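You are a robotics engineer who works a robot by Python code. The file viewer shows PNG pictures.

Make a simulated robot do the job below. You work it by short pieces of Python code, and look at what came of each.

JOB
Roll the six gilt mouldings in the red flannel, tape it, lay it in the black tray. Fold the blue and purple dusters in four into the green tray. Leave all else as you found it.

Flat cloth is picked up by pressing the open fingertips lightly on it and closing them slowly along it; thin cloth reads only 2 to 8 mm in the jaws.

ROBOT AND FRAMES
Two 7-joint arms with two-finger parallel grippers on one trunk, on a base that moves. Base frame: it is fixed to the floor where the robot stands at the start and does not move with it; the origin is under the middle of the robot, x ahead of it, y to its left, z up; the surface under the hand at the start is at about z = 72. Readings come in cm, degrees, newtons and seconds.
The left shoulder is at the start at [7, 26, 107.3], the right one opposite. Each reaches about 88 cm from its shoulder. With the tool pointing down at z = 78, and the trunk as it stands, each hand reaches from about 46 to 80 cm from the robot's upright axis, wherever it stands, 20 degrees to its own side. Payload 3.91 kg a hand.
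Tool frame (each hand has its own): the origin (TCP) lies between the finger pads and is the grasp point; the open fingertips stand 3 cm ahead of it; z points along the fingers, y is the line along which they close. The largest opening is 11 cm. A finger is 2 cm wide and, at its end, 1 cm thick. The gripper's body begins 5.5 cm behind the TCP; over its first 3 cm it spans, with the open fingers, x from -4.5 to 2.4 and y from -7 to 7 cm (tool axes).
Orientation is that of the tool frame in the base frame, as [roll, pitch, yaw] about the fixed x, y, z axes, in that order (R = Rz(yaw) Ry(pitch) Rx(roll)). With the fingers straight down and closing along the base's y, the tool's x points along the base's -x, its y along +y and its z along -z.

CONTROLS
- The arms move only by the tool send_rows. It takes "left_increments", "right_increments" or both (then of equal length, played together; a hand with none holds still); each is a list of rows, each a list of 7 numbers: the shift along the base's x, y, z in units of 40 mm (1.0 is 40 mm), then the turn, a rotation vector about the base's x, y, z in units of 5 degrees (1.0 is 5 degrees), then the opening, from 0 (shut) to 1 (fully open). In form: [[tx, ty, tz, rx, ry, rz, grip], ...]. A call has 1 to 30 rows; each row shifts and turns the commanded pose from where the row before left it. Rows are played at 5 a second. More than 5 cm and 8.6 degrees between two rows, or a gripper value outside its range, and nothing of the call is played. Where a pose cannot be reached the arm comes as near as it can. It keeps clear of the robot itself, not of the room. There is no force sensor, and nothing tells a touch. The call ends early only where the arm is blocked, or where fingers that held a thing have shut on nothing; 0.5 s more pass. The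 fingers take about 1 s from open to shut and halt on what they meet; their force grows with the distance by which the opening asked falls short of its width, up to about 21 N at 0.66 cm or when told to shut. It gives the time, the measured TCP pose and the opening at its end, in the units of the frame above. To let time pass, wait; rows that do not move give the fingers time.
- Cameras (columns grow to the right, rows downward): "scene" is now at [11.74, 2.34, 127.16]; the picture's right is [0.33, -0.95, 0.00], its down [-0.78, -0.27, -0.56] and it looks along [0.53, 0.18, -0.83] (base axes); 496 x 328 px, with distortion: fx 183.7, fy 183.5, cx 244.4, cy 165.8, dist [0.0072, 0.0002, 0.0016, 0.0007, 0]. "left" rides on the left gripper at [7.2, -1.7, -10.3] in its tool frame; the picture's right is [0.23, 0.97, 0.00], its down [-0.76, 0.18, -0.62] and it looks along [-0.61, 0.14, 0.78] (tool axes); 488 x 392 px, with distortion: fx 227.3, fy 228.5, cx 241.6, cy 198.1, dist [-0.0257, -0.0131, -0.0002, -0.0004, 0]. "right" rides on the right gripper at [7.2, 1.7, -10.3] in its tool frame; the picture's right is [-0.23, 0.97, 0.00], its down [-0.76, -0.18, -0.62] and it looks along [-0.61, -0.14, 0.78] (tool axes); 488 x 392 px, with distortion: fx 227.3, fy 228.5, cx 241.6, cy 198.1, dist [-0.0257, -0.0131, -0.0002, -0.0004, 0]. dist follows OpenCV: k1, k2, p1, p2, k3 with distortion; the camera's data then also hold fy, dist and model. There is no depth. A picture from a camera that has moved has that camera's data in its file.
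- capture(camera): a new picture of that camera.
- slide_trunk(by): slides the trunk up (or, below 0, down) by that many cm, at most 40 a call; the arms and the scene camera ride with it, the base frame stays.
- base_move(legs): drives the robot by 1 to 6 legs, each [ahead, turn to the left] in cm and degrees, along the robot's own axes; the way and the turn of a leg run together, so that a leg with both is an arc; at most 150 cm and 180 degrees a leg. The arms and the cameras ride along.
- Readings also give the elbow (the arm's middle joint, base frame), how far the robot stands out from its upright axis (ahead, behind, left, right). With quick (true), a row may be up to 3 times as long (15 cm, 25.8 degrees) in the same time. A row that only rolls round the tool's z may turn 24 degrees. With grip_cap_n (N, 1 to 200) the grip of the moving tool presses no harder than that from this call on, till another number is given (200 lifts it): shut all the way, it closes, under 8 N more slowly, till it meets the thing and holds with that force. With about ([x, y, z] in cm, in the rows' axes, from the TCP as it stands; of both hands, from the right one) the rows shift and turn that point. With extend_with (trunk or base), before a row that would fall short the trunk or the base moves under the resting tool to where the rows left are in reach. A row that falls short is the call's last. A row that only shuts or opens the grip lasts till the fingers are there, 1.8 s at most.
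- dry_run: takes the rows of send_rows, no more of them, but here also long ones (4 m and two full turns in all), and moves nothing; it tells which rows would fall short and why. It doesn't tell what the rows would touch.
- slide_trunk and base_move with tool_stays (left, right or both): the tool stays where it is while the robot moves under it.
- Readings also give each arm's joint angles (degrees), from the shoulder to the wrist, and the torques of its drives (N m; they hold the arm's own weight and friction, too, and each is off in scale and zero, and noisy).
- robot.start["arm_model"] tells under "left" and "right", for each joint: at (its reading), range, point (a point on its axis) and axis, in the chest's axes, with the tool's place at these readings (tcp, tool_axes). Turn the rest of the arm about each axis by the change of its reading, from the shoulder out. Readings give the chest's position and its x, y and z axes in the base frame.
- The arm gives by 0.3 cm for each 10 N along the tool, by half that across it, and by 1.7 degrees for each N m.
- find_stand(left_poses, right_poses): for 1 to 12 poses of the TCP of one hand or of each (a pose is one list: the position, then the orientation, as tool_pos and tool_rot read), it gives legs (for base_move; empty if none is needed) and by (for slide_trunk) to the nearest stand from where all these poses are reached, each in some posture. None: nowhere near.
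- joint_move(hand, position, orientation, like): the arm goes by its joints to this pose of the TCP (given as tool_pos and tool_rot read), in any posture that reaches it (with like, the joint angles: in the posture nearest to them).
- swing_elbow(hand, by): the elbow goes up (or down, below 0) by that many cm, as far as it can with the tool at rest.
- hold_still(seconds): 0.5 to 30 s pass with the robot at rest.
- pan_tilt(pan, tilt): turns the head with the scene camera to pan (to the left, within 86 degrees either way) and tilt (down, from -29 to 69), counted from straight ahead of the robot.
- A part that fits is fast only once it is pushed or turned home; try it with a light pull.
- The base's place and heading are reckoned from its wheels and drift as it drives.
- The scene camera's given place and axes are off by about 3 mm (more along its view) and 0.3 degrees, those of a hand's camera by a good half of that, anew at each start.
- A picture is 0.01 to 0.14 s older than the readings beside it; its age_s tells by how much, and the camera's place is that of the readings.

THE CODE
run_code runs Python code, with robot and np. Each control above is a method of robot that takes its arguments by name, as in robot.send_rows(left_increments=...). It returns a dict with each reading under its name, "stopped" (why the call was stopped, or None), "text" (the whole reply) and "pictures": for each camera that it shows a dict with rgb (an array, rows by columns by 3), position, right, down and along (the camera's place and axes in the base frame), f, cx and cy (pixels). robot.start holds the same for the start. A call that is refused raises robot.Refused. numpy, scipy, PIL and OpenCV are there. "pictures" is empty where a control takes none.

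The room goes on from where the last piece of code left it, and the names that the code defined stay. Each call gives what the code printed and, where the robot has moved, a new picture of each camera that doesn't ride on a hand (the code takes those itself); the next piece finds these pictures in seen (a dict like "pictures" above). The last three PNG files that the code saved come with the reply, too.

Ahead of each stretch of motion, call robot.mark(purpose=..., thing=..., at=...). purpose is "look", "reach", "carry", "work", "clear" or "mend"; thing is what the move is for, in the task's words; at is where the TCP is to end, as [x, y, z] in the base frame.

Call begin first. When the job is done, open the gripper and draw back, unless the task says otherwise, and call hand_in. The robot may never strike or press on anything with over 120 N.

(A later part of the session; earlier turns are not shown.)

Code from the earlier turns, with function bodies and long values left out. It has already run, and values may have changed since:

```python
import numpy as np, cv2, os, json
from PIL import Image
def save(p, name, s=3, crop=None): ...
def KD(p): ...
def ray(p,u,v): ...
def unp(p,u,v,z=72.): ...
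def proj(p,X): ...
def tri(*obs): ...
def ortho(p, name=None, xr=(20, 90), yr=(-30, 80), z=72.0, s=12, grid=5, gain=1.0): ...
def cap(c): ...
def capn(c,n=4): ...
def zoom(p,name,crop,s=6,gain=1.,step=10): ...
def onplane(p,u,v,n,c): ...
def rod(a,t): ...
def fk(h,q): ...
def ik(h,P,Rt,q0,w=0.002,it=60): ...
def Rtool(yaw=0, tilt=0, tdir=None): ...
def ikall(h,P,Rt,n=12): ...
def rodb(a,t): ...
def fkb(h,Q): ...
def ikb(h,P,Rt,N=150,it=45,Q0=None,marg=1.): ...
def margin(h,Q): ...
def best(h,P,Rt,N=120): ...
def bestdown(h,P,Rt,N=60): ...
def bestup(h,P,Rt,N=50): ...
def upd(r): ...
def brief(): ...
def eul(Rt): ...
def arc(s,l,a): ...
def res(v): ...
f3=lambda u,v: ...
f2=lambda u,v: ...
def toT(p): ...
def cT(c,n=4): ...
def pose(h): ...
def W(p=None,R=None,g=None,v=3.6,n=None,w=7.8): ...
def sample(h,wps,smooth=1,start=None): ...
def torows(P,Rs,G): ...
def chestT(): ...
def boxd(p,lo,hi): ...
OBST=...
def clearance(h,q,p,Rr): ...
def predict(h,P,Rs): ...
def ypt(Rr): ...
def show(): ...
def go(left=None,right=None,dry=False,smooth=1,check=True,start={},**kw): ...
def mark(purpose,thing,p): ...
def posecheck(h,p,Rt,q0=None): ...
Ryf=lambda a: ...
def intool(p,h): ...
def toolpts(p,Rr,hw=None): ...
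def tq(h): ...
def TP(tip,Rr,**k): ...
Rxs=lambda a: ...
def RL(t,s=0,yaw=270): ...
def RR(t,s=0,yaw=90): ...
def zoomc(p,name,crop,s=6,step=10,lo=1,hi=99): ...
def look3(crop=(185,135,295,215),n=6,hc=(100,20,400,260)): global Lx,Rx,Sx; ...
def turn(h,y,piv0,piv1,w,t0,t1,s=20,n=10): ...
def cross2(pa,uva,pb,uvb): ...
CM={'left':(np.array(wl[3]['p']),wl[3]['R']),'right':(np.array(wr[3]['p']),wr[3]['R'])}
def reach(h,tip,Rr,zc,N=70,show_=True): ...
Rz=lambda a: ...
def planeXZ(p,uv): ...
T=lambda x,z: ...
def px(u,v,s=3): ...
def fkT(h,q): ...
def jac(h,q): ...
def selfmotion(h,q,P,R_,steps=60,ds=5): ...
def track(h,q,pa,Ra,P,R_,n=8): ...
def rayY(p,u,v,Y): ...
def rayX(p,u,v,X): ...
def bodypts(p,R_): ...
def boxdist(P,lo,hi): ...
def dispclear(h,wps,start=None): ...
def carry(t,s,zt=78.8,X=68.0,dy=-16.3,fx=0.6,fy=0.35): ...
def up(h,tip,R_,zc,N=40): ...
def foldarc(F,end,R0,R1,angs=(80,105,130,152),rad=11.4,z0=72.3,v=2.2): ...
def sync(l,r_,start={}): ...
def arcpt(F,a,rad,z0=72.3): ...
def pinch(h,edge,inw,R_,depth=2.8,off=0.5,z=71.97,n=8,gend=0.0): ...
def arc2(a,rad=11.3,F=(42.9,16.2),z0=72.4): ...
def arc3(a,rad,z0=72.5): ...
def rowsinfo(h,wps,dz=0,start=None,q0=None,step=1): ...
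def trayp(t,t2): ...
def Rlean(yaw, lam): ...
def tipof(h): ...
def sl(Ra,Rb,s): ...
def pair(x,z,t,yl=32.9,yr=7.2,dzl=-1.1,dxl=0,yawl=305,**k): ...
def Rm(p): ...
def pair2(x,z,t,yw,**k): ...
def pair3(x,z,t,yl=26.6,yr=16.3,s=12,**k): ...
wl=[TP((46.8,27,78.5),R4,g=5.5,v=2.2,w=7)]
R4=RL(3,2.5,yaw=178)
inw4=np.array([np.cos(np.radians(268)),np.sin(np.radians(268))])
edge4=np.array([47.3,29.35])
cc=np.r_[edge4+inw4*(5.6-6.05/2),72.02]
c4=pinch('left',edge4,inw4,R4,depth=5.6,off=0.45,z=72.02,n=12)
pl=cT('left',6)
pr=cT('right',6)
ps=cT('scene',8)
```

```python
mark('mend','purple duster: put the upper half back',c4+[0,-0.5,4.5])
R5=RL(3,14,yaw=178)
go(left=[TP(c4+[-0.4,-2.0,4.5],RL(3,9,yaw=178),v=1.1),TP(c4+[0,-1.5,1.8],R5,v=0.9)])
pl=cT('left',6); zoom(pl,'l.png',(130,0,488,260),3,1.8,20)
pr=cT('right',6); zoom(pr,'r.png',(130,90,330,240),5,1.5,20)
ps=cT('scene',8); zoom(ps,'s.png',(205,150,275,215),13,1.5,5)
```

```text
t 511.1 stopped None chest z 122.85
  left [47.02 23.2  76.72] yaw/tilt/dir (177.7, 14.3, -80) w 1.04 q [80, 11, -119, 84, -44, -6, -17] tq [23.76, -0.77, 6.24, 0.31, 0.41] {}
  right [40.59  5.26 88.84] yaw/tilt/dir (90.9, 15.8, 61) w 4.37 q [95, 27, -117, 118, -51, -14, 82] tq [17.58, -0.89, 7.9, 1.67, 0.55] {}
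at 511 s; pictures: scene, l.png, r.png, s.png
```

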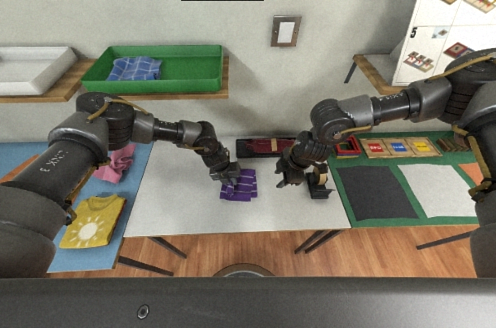

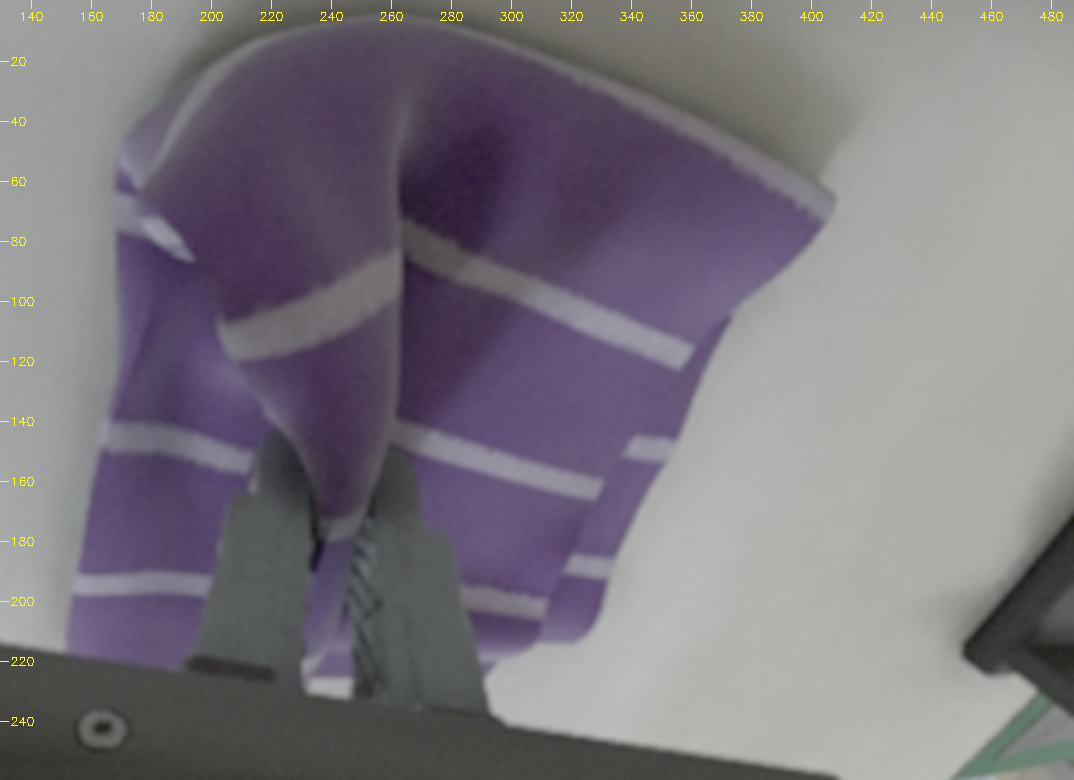

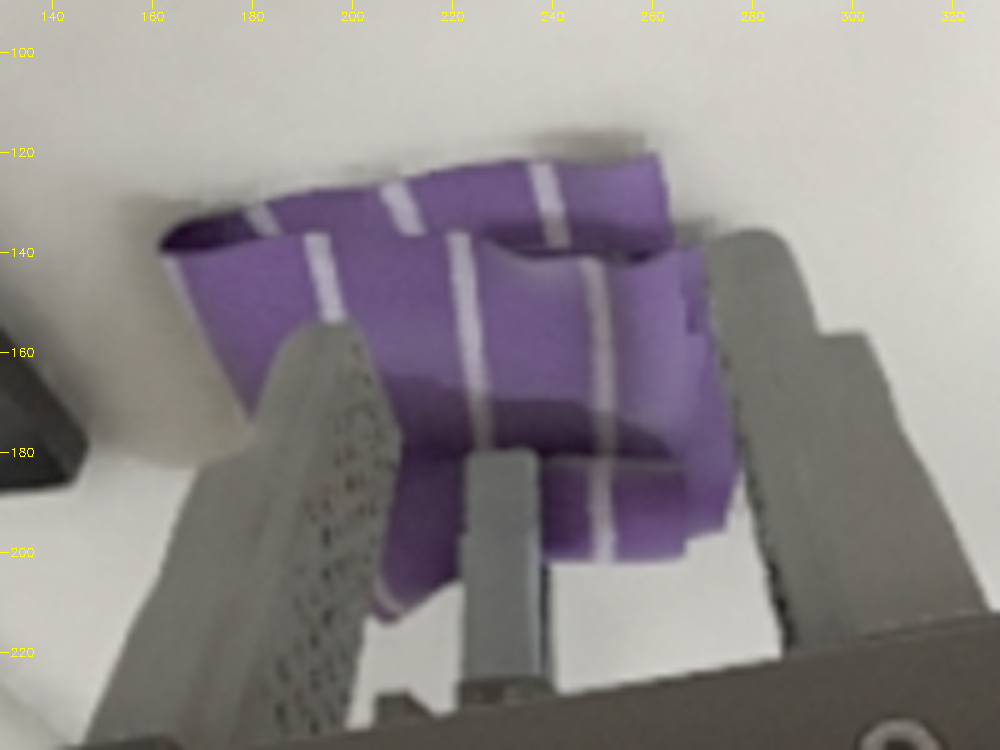

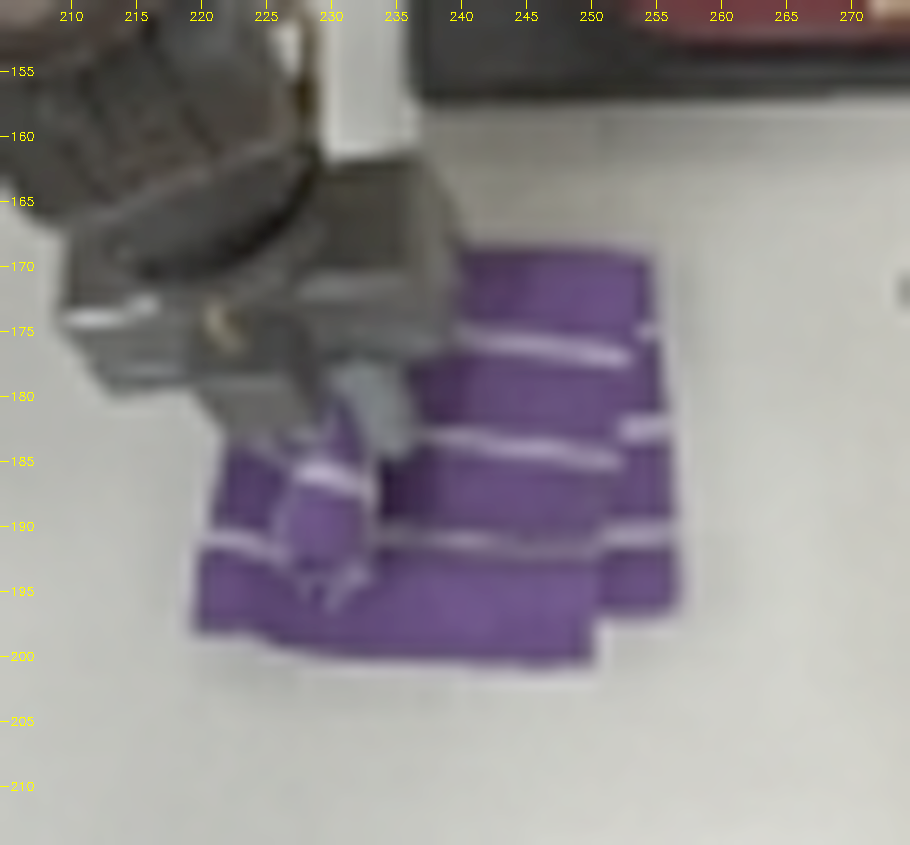

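```python
t0=tipof('left'); print(t0)
R6=Rz(5)@RL(3,20,yaw=178)
t1=np.array([47.5,t0[1]-1.7,73.35])
go(left=[TP(t1,R6,n=5)],smooth=0)
pl=cT('left',6); zoom(pl,'l.png',(130,0,488,260),3,1.8,20)
pr=cT('right',6); zoom(pr,'r.png',(130,90,330,240),5,1.5,20)
ps=cT('scene',8); zoom(ps,'s.png',(205,150,275,215),13,1.5,5)
```

```text
[47.15 22.47 73.81]
t 512.6 stopped None chest z 122.85
  left [47.22 21.79 76.2 ] yaw/tilt/dir (182.5, 20.0, -77) w 1.04 q [78, 13, -117, 85, -39, -8, -16] tq [23.59, -1.27, 6.67, 0.17, 0.54] {}
  right [40.58  5.25 88.84] yaw/tilt/dir (90.9, 15.8, 61) w 4.37 q [95, 27, -117, 118, -51, -14, 82] tq [17.43, -0.28, 7.91, 1.54, 0.54] {}
at 513 s; pictures: scene, l.png, r.png, s.png
```

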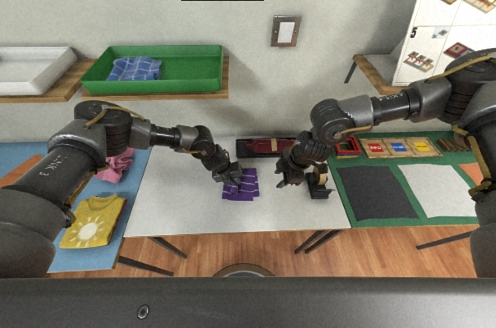

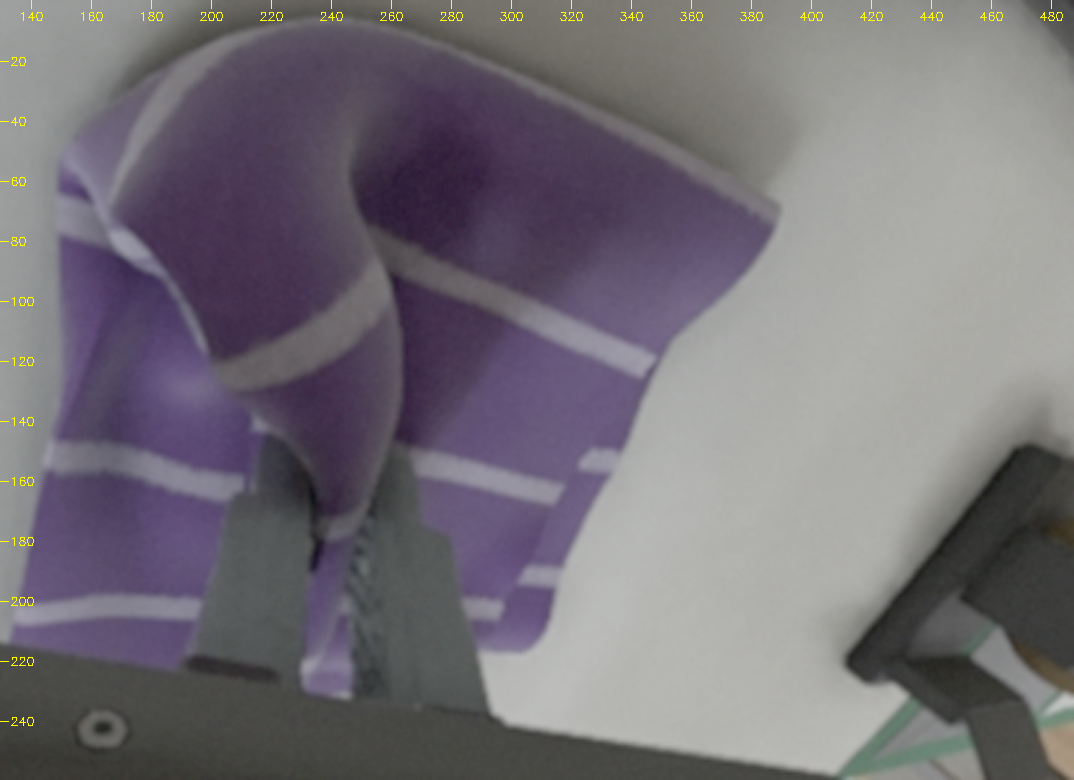

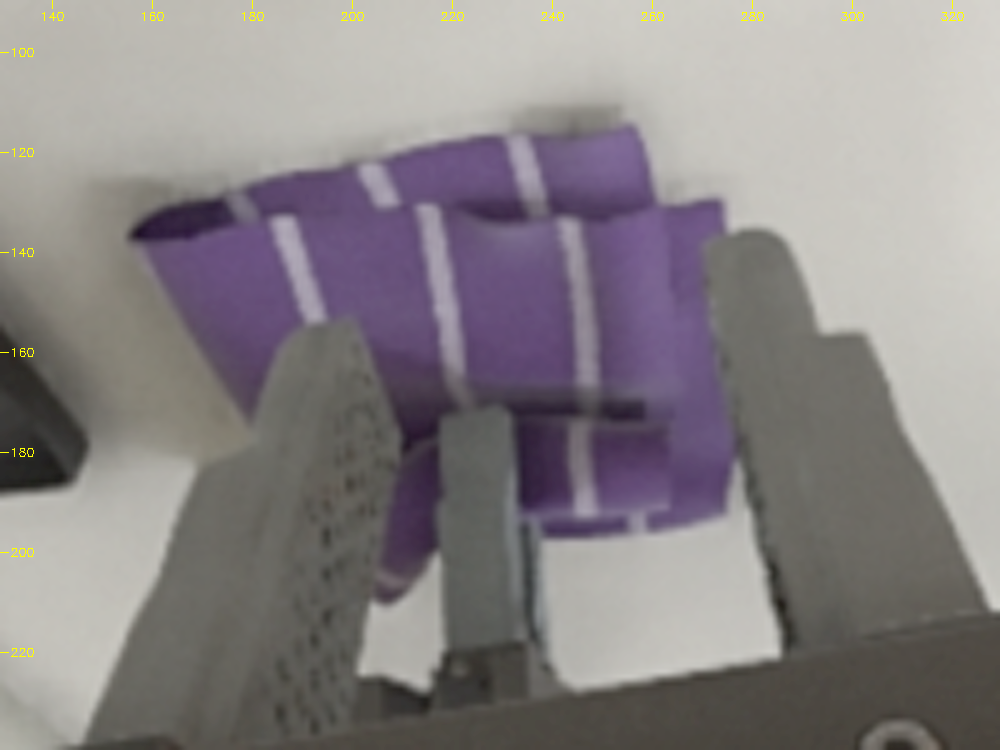

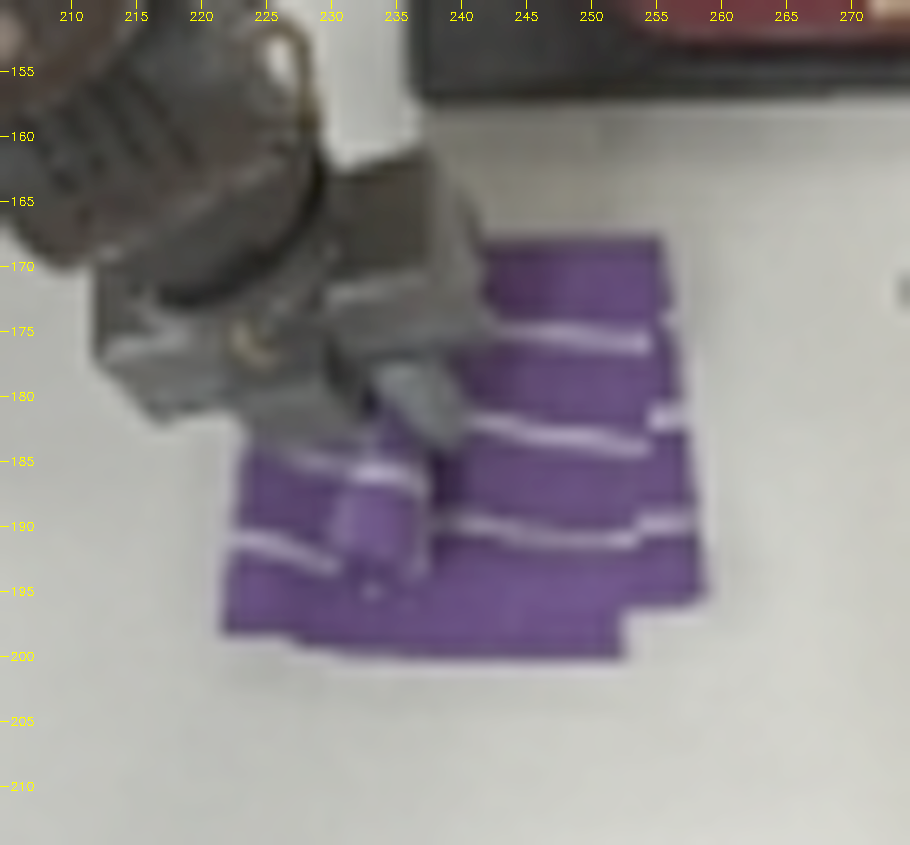

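```python
ortho(pr,'o.png',xr=(36,58),yr=(8,30),z=72.4,s=40,grid=1,gain=1.4)
print([unp(pr,*a,72.2).round(1) for a in [(257,114.5),(233,116.5),(203,122.5)]],[unp(pr,*a,72.8).round(1) for a in [(260,131),(243,133),(215,130.5),(274,129.5)]])
Rpin=RR(0,20,90)
pin=np.array([43.6,13.15,72.32])
wr=[TP(pin+[0,-1,4],Rpin,g=0,v=2.6),TP(pin+[0,0,1],Rpin,g=0,v=1.5),TP(pin,Rpin,g=0,v=0.6)]
print(dispclear('right',wr))
go(right=wr,dry=True)
go(left=[W(pose('left')[0],pose('left')[1],n=10),TP(t1+[0,-1.8,0.3],R6,n=4)],right=wr,dry=True)
```

```text
[array([41.4, 11.5, 72.2]), array([44.4, 11.3, 72.2]), array([48.5, 11.5, 72.2])] [array([41.4, 13.5, 72.8]), array([43.6, 13.5, 72.8]), array([47.1, 12.5, 72.8]), array([39.6, 13.6, 72.8])]
8.0
rows {'right': 10}
 pred right err 0.0 margin 26 {'table': 7.5} q [77, 16, -118, 88, -39, -4, 67]
every row is in reach
rows {'left': 14, 'right': 10}
 pred left err 0.0 margin 29 {'shelfL': 6.2, 'table': 7.3} q [78, 10, -117, 83, -40, -8, -15]
 pred right err 0.0 margin 26 {'table': 7.5} q [77, 16, -118, 88, -39, -4, 67]
every row is in reach
at 513 s; pictures: scene, o.png
```

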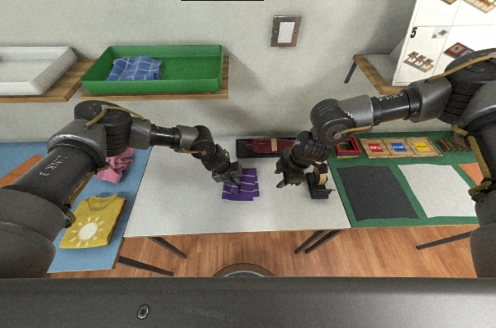

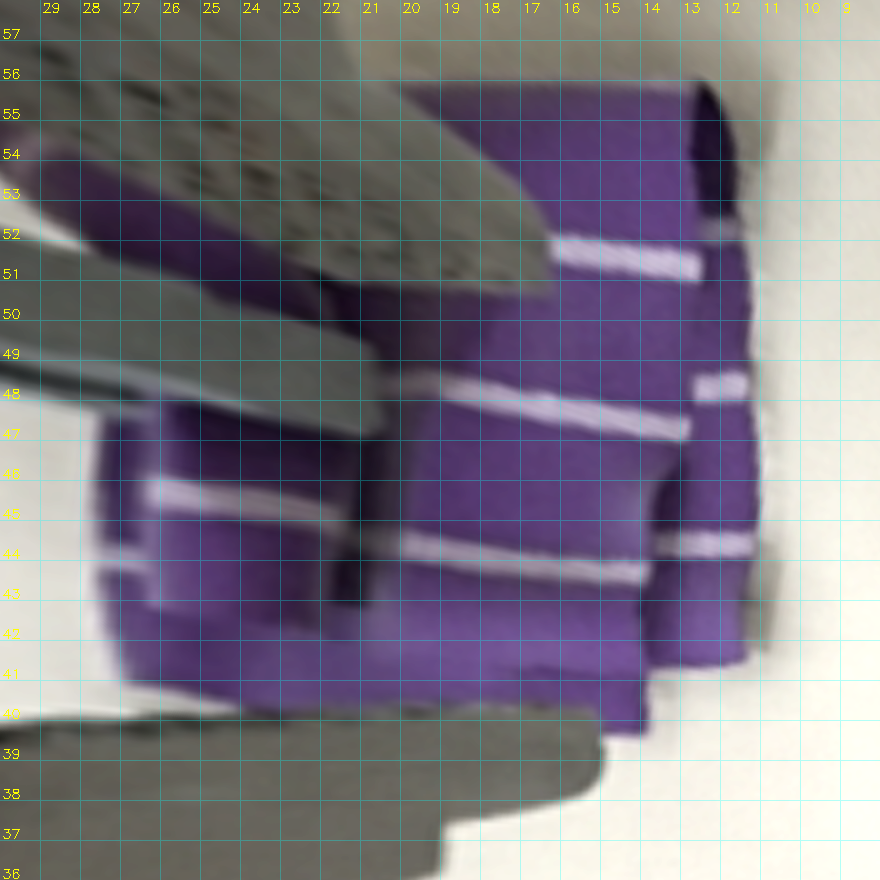

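```python
Rf=RR(20,5,90)
fence=np.array([43.6,9.75,72.52])
wr=[TP(fence+[-0.5,-1.2,4],Rf,g=0,v=2.6),TP(fence+[0,0,1],Rf,g=0,v=1.5),TP(fence,Rf,g=0,v=0.6)]
R7=Rz(12)@RL(3,26,yaw=178)
t2=t1+[0,-1.6,0.55]
print(dispclear('right',wr))
go(left=[W(pose('left')[0],pose('left')[1],n=10),TP(t2,R7,n=4)],right=wr,dry=True)
mark('mend','purple duster: square the upper half against a fingertip',fence-3*Rf[:,2])
go(right=wr)
CM['right']=(fence-3*Rf[:,2],Rf); print('give',(pose('right')[0]-CM['right'][0]).round(2))
pr0=cT('right',4)
go(left=[TP(t1+[0,-0.1,0.55],Rz(6)@RL(3,24,yaw=178),n=2),TP(t2,R7,n=5)],smooth=0)
pl=cT('left',6); zoom(pl,'l.png',(130,0,488,260),3,1.8,20)
pr=cT('right',6)
Image.fromarray(np.vstack([zoom(pr0,'r.png',(60,90,360,240),3,1.5,20),zoom(pr,'r.png',(60,90,360,240),3,1.5,20)])).save('r.png')
ps=cT('scene',8); zoom(ps,'s.png',(205,150,275,215),13,1.5,5)
```

```text
8.2
rows {'left': 14, 'right': 9}
 pred left err 0.0 margin 29 {'shelfL': 6.3, 'table': 6.9} q [75, 15, -114, 88, -34, -13, -13]
 pred right err 0.0 margin 22 {'table': 6.4} q [79, 11, -124, 101, -47, -36, 81]
every row is in reach
t 514.7 stopped None chest z 122.84
  left [47.24 21.78 76.19] yaw/tilt/dir (182.5, 20.0, -77) w 1.04 q [78, 13, -117, 84, -39, -8, -16] tq [23.74, -0.58, 6.7, 0.68, 0.57] {}
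  right [42.62  9.46 75.32] yaw/tilt/dir (91.2, 20.5, 14) w 0.0 q [78, 12, -124, 101, -48, -36, 80] tq [18.01, -1.0, 7.28, 2.56, 0.34] {}
give [ 0.04 -0.03 -0.01]
t 516.6 stopped None chest z 122.87
  left [47.04 20.36 76.53] yaw/tilt/dir (189.3, 26.3, -71) w 1.04 q [76, 15, -116, 88, -33, -13, -12] tq [22.66, -0.66, 7.05, 0.57, 0.81] {}
  right [42.63  9.47 75.37] yaw/tilt/dir (91.2, 20.5, 14) w 0.0 q [78, 12, -124, 101, -48, -36, 80] tq [17.76, -0.66, 7.19, 2.55, 0.28] {}
at 517 s; pictures: scene, l.png, r.png, s.png
```

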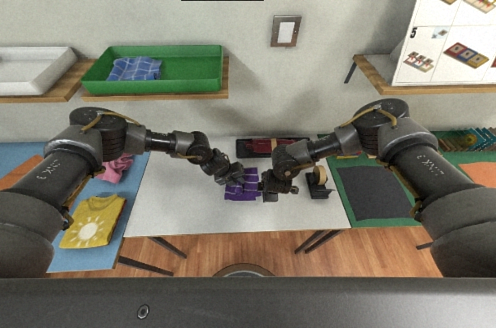

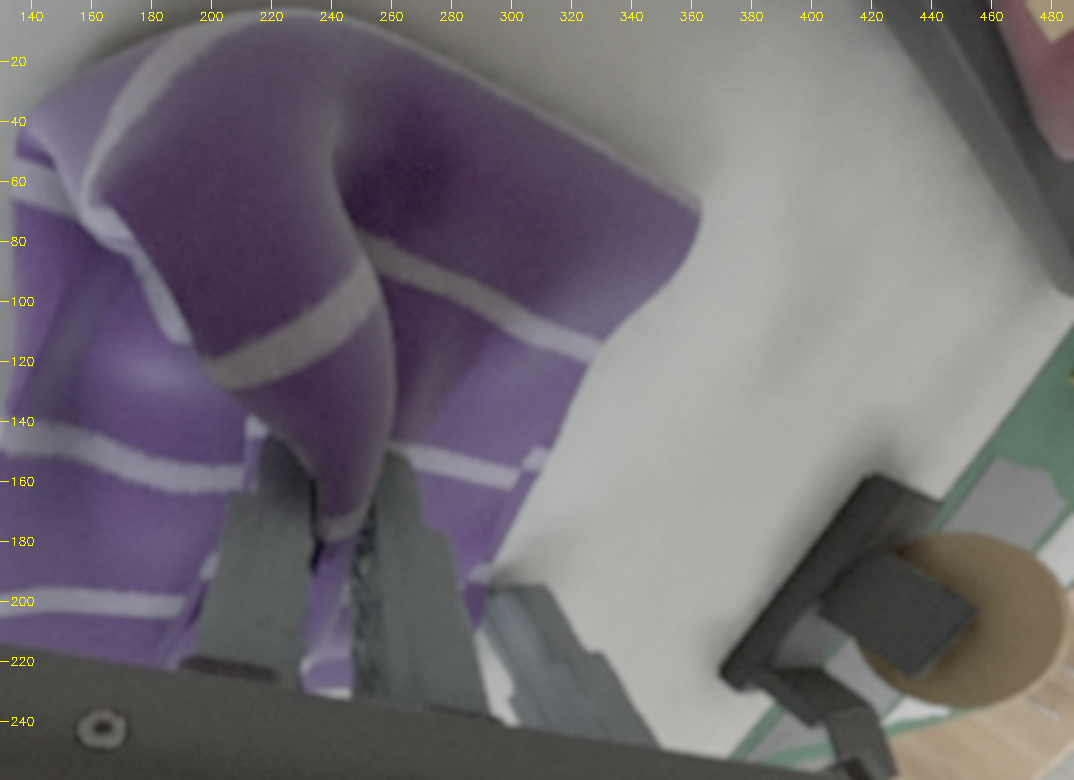

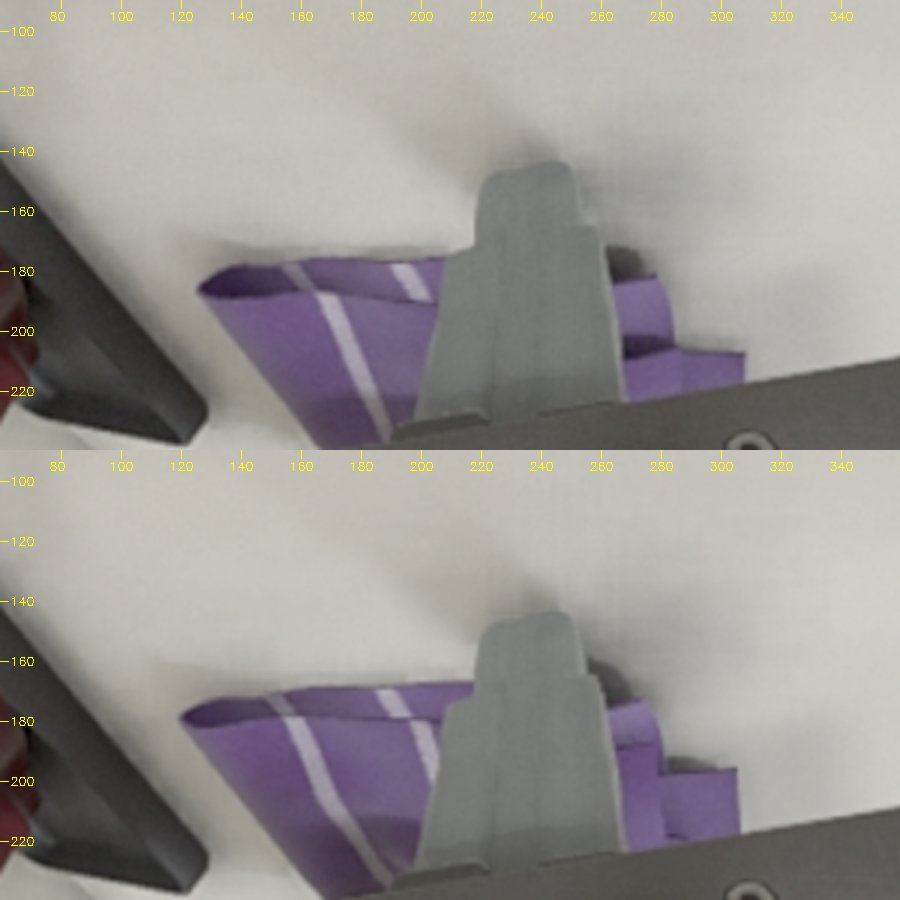

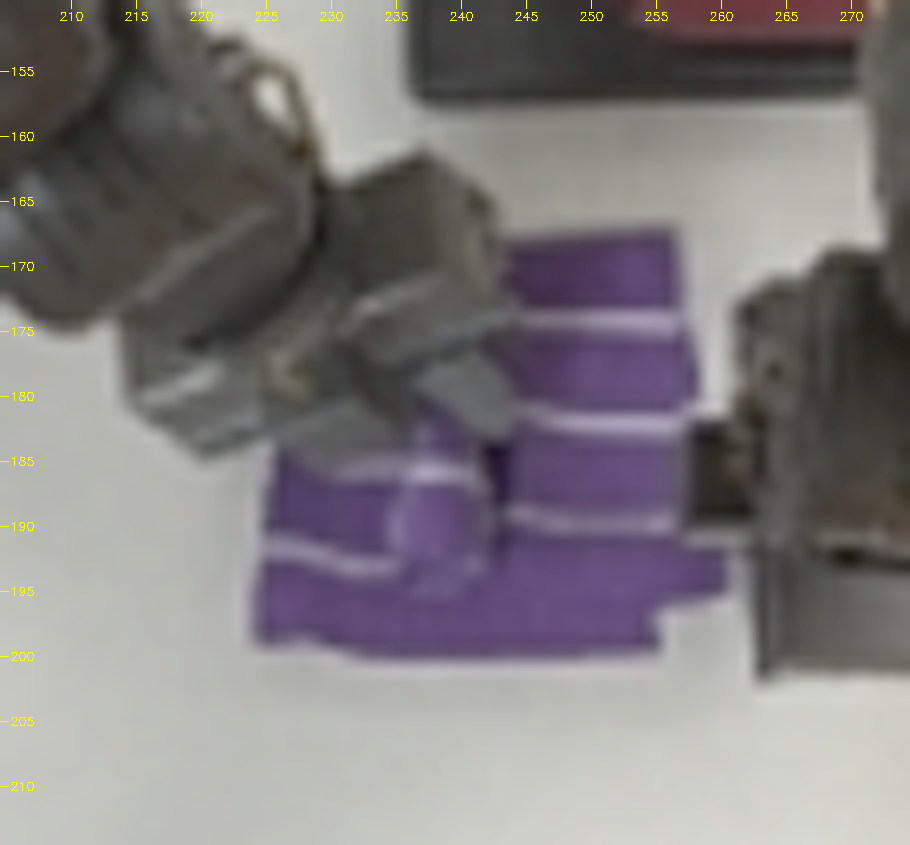

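```python
R8=Rz(14)@RL(3,26,yaw=178)
t3=t2+[0.1,-0.9,0]
go(left=[TP(t3,R8,n=3)],smooth=0,check=False)
pr0=cT('right',4)
R9=Rz(10)@RL(3,8,yaw=178)
mark('clear','purple duster',(46,27,86))
wl=[TP(t3+[-0.1,0.9,0.7],Rz(12)@RL(3,16,yaw=178),g=2.2,n=3),TP(t3+[-0.5,3.3,1.3],R9,g=6,n=5),TP(t3+[-1.2,6.5,3.0],R9,g=6,n=3),TP((45,26,82),RL(3,4,yaw=165),g=6,n=4)]
wr=[TP(fence,Rf,g=0,n=3),TP(fence+[0,-0.8,0.8],Rf,g=0.8,n=5),TP(fence+[-1,-3,4],Rf,g=2,n=3),TP((39,1,85),RR(14,10,96),g=4,n=4)]
wl,wr=sync(wl,wr)
print(dispclear('right',wr))
go(wl,wr)
pl=cT('left',6); ortho(pl,'l.png',xr=(36,60),yr=(6,32),z=73,s=36,grid=1,gain=1.6)
pr=cT('right',6); zoom(pr,'r.png',(130,90,330,240),5,1.5,20)
ps=cT('scene',12); zoom(ps,'s.png',(205,150,275,215),13,1.5,5)
```

```text
7.2
t 521.7 stopped None chest z 122.8
  left [44.78 26.17 85.06] yaw/tilt/dir (165.3, 4.8, -58) w 5.99 q [92, 10, -119, 98, -57, -4, -16] tq [23.33, -0.01, 6.98, -0.4, 0.0] {'shelfL': 4.3}
  right [38.21  0.44 87.83] yaw/tilt/dir (97.2, 17.5, 36) w 4.0 q [95, 32, -122, 127, -52, -27, 77] tq [15.98, -0.85, 7.2, 2.2, 0.41] {}
at 522 s; pictures: scene, l.png, r.png, s.png
```

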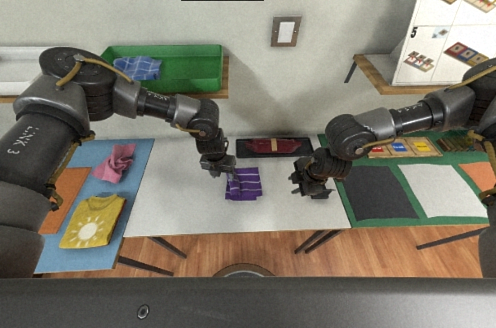

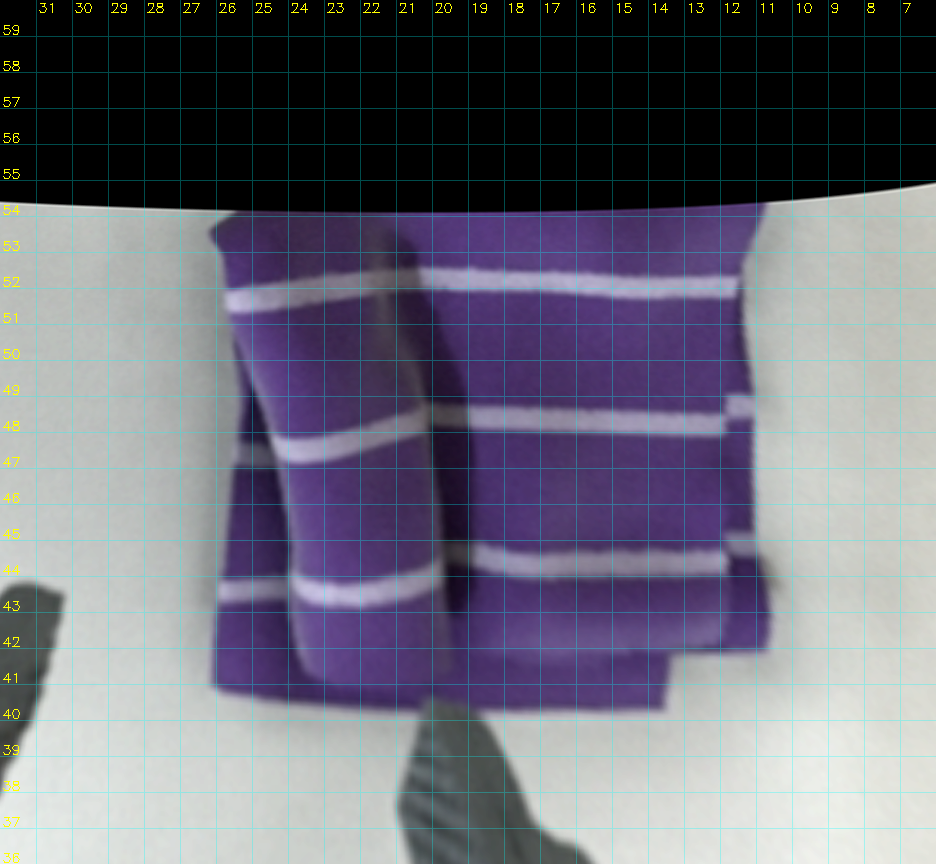

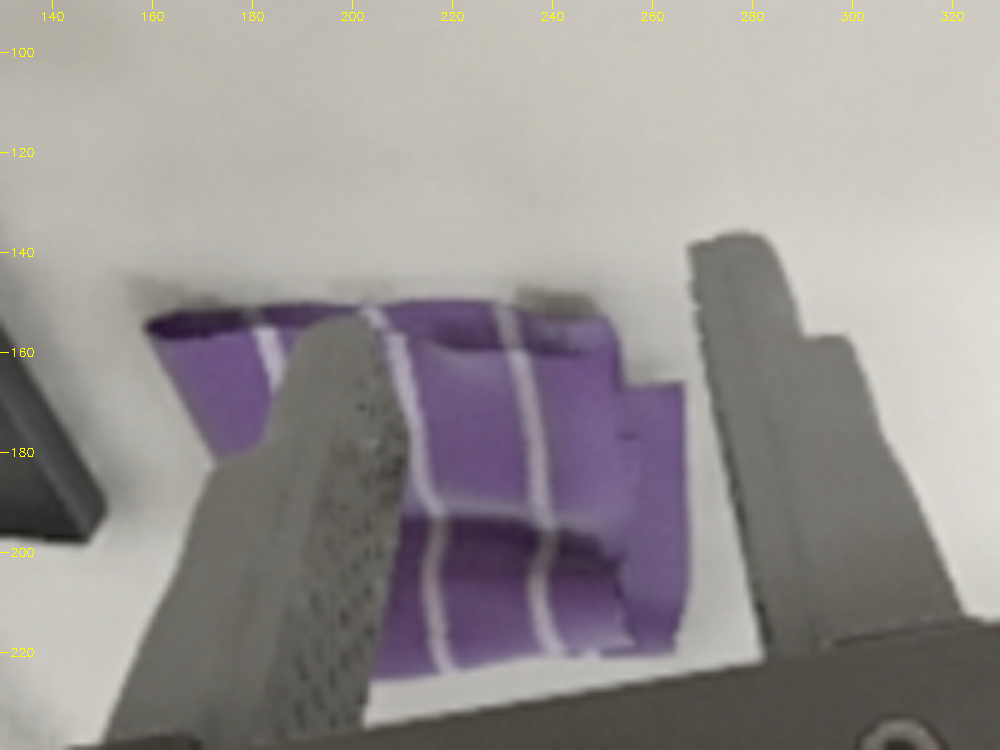

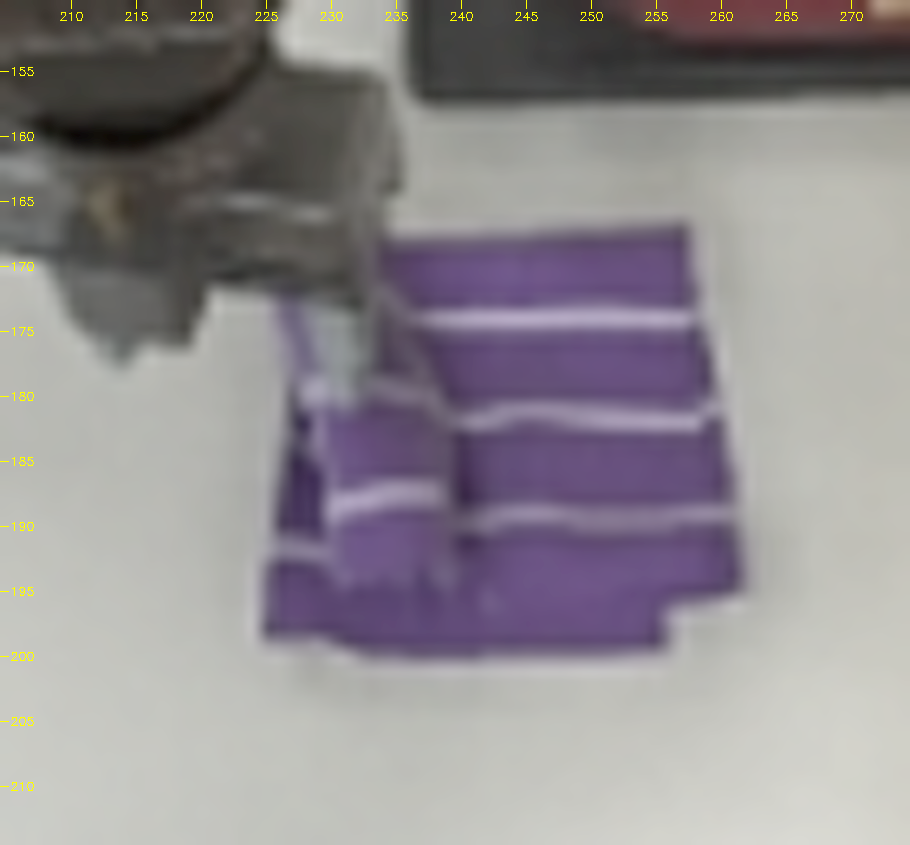

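```python
for x,y in ((53.2,18.3),(49.2,18.3),(49.2,20),(47,20)):
    Rk=RL(-2,0,yaw=90)
    w_=[TP((46,23,79),RL(0,0,yaw=120)),TP((47,21.3,76),Rtool(90)),TP((47,22.8,73.2),Rtool(90)),TP(((47+x)/2,(22.8+y)/2,77),Rk),TP((x,y,76),Rk),TP((x,y,72),Rk),TP((x-2.6,y,72),Rk),TP((x-5,y,80),Rk),TP((42,20,92),RL(4,0,yaw=120))]
    print(x,y); P,Rs,_=sample('left',w_); predict('left',P,Rs)
print(OBST)
```

```text
53.2 18.3
 pred left err 0.0 margin 3 {'shelfL': 1.4, 'tray': 4.1} q [107, -1, -117, 104, -61, 6, -45]
49.2 18.3
 pred left err 0.0 margin 8 {'shelfL': 2.8, 'tray': 4.9} q [108, -1, -118, 104, -60, 7, -44]
49.2 20
 pred left err 0.0 margin 8 {'shelfL': 2.5, 'tray': 4.9} q [108, -1, -118, 104, -59, 7, -44]
47 20
 pred left err 0.0 margin 9 {'shelfL': 3.2, 'tray': 4.9} q [108, -1, -118, 104, -59, 7, -44]
{'shelfL': ([53.6, 22, 110.2], [78, 130, 112.2]), 'tray': ([55, 25, 112], [78, 64, 117.5]), 'shelfR': ([53.6, -140, 110.2], [78, -21.5, 116]), 'wall': ([76.8, -200, 0], [100, 200, 250])}
at 522 s; pictures: none, as the robot has not moved
```

```python
Ru=Rtool(90)
wl=[TP((46,22.5,78.5),RL(0,0,yaw=110),g=6.5,w=8),TP((47,21.2,75.6),Ru,g=6.5,v=2),TP((47,22.9,73.1),Ru,g=6.5,v=0.8)]
mark('work','purple duster: smooth the hump',(47,22.9,76))
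go(left=wl,check=False)
pl=cT('left',4); zoom(pl,'l0.png',(60,0,440,260),3,1.8,20)
ps=cT('scene',8); zoom(ps,'s.png',(205,150,275,215),13,1.5,5)
pr=cT('right',6); zoom(pr,'r.png',(130,110,330,240),5,1.5,20)
show()
```

```text
t 526.2 stopped None chest z 122.85
  left [47.03 22.86 76.11] yaw/tilt/dir (89.7, 0.1, -135) w 6.51 q [84, -2, -128, 75, -52, 3, -98] tq [23.7, -1.3, 5.61, 0.08, -0.08] {'shelfL': 4.9}
  right [38.19  0.44 87.84] yaw/tilt/dir (97.2, 17.5, 36) w 4.0 q [95, 32, -122, 127, -52, -27, 77] tq [16.14, -0.46, 7.35, 2.17, 0.39] {}
at 526 s; pictures: scene, l0.png, s.png, r.png
```

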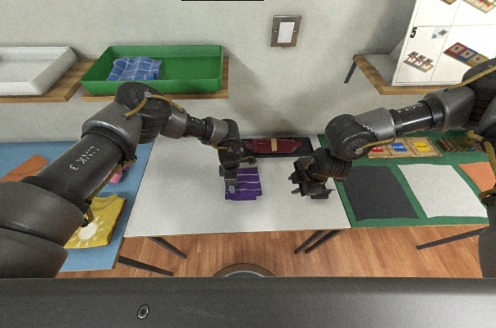

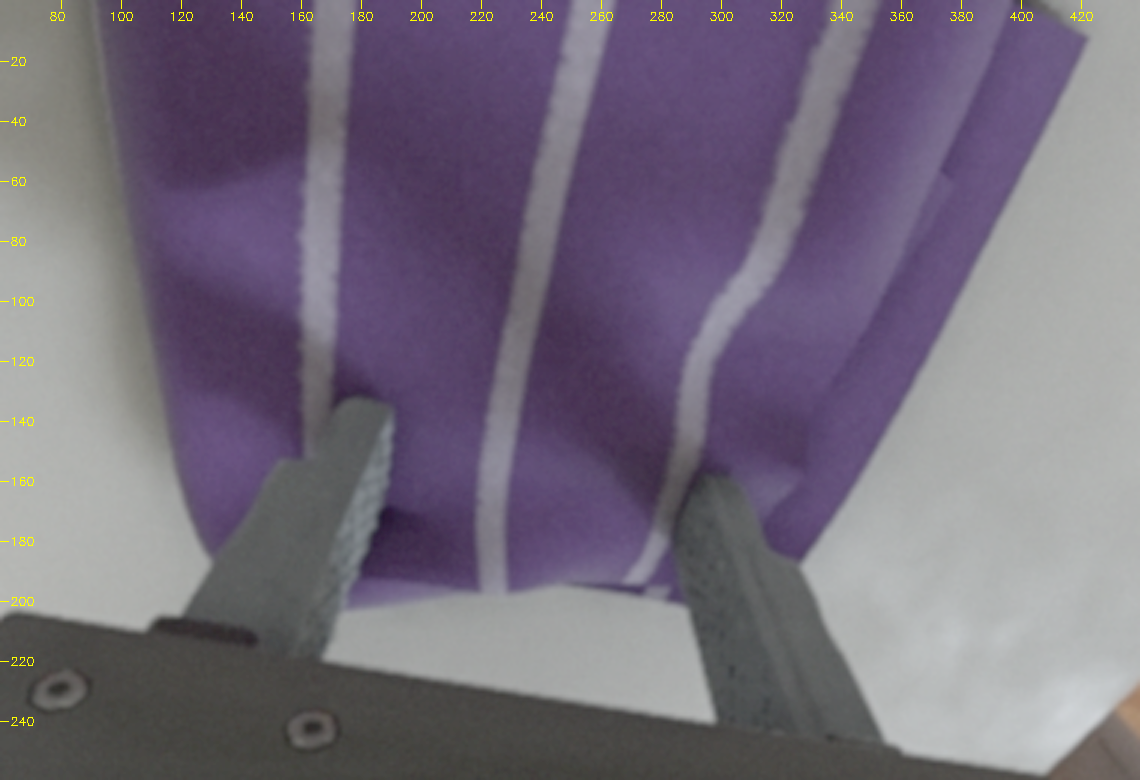

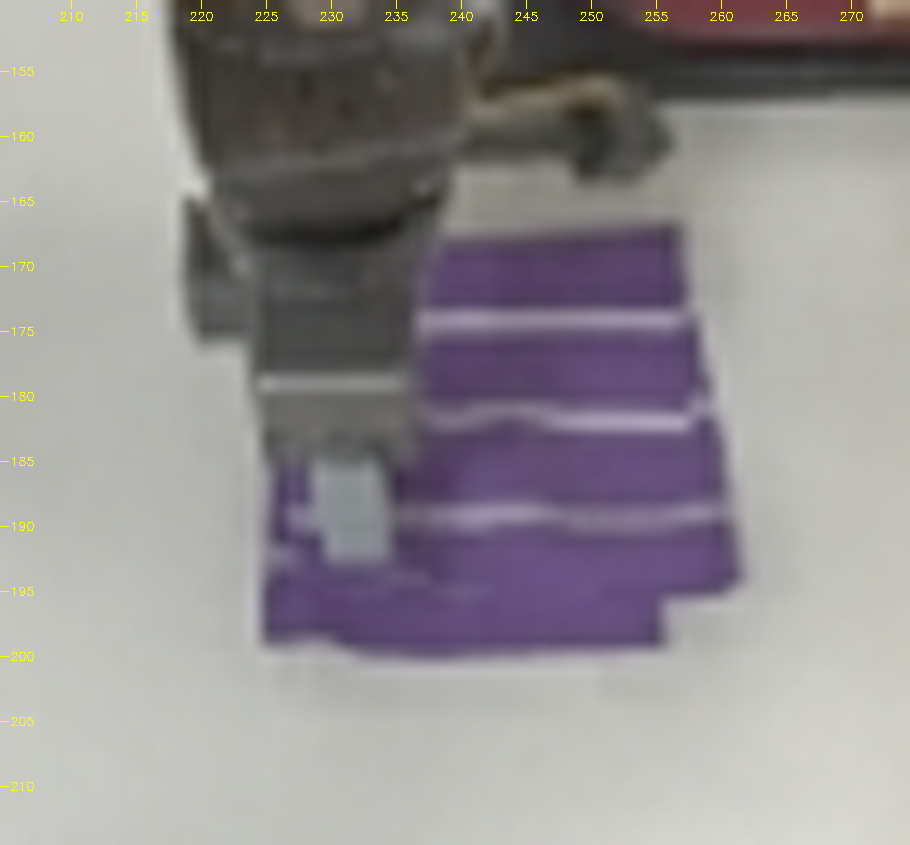

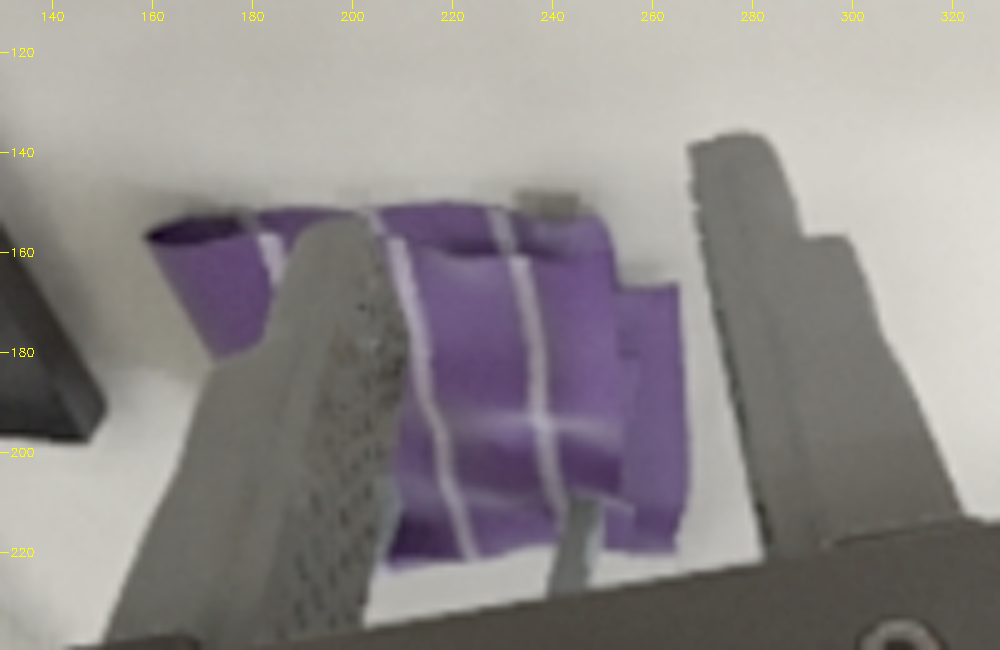

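```python
wl=[TP((47,23.6,72.9),Ru,g=6.5,n=2),TP((47,23.7,72.25),Ru,g=6.5,n=2),TP((43,24.6,72.25),Ru,g=6.5,v=1.2),TP((43,24.6,72.25),Ru,g=6.5,n=1),TP((43.3,24.3,74.8),Ru,g=6.5,n=2)]
Rk=RL(-2,0,yaw=91)
wl+= [TP((48.6,19.3,77.5),Rk,g=6,v=2.2)]
mark('reach','purple duster: second fold',(48.7,19.3,80.5))
go(left=wl,smooth=0)
pl=cT('left',6); zoom(pl,'l.png',(60,0,440,260),3,1.8,20)
ortho(pl,'o.png',xr=(32,56),yr=(8,32),z=73,s=38,grid=1,gain=1.6)
ps=cT('scene',8); zoom(ps,'s.png',(205,155,275,220),13,1.5,5)
print(pl['position'])
```

```text
t 529.9 stopped None chest z 122.87
  left [48.73 19.38 80.4 ] yaw/tilt/dir (91.2, 1.6, -179) w 5.92 q [86, -6, -122, 68, -60, 9, -100] tq [25.07, -0.67, 5.55, -0.68, -0.07] {'shelfL': 1.6, 'tray': 4.6}
  right [38.18  0.48 87.85] yaw/tilt/dir (97.2, 17.5, 36) w 4.0 q [95, 32, -122, 127, -52, -27, 77] tq [16.16, -0.34, 7.15, 2.55, 0.4] {}
[50.94 12.17 90.65]
at 530 s; pictures: scene, l.png, o.png, s.png
```

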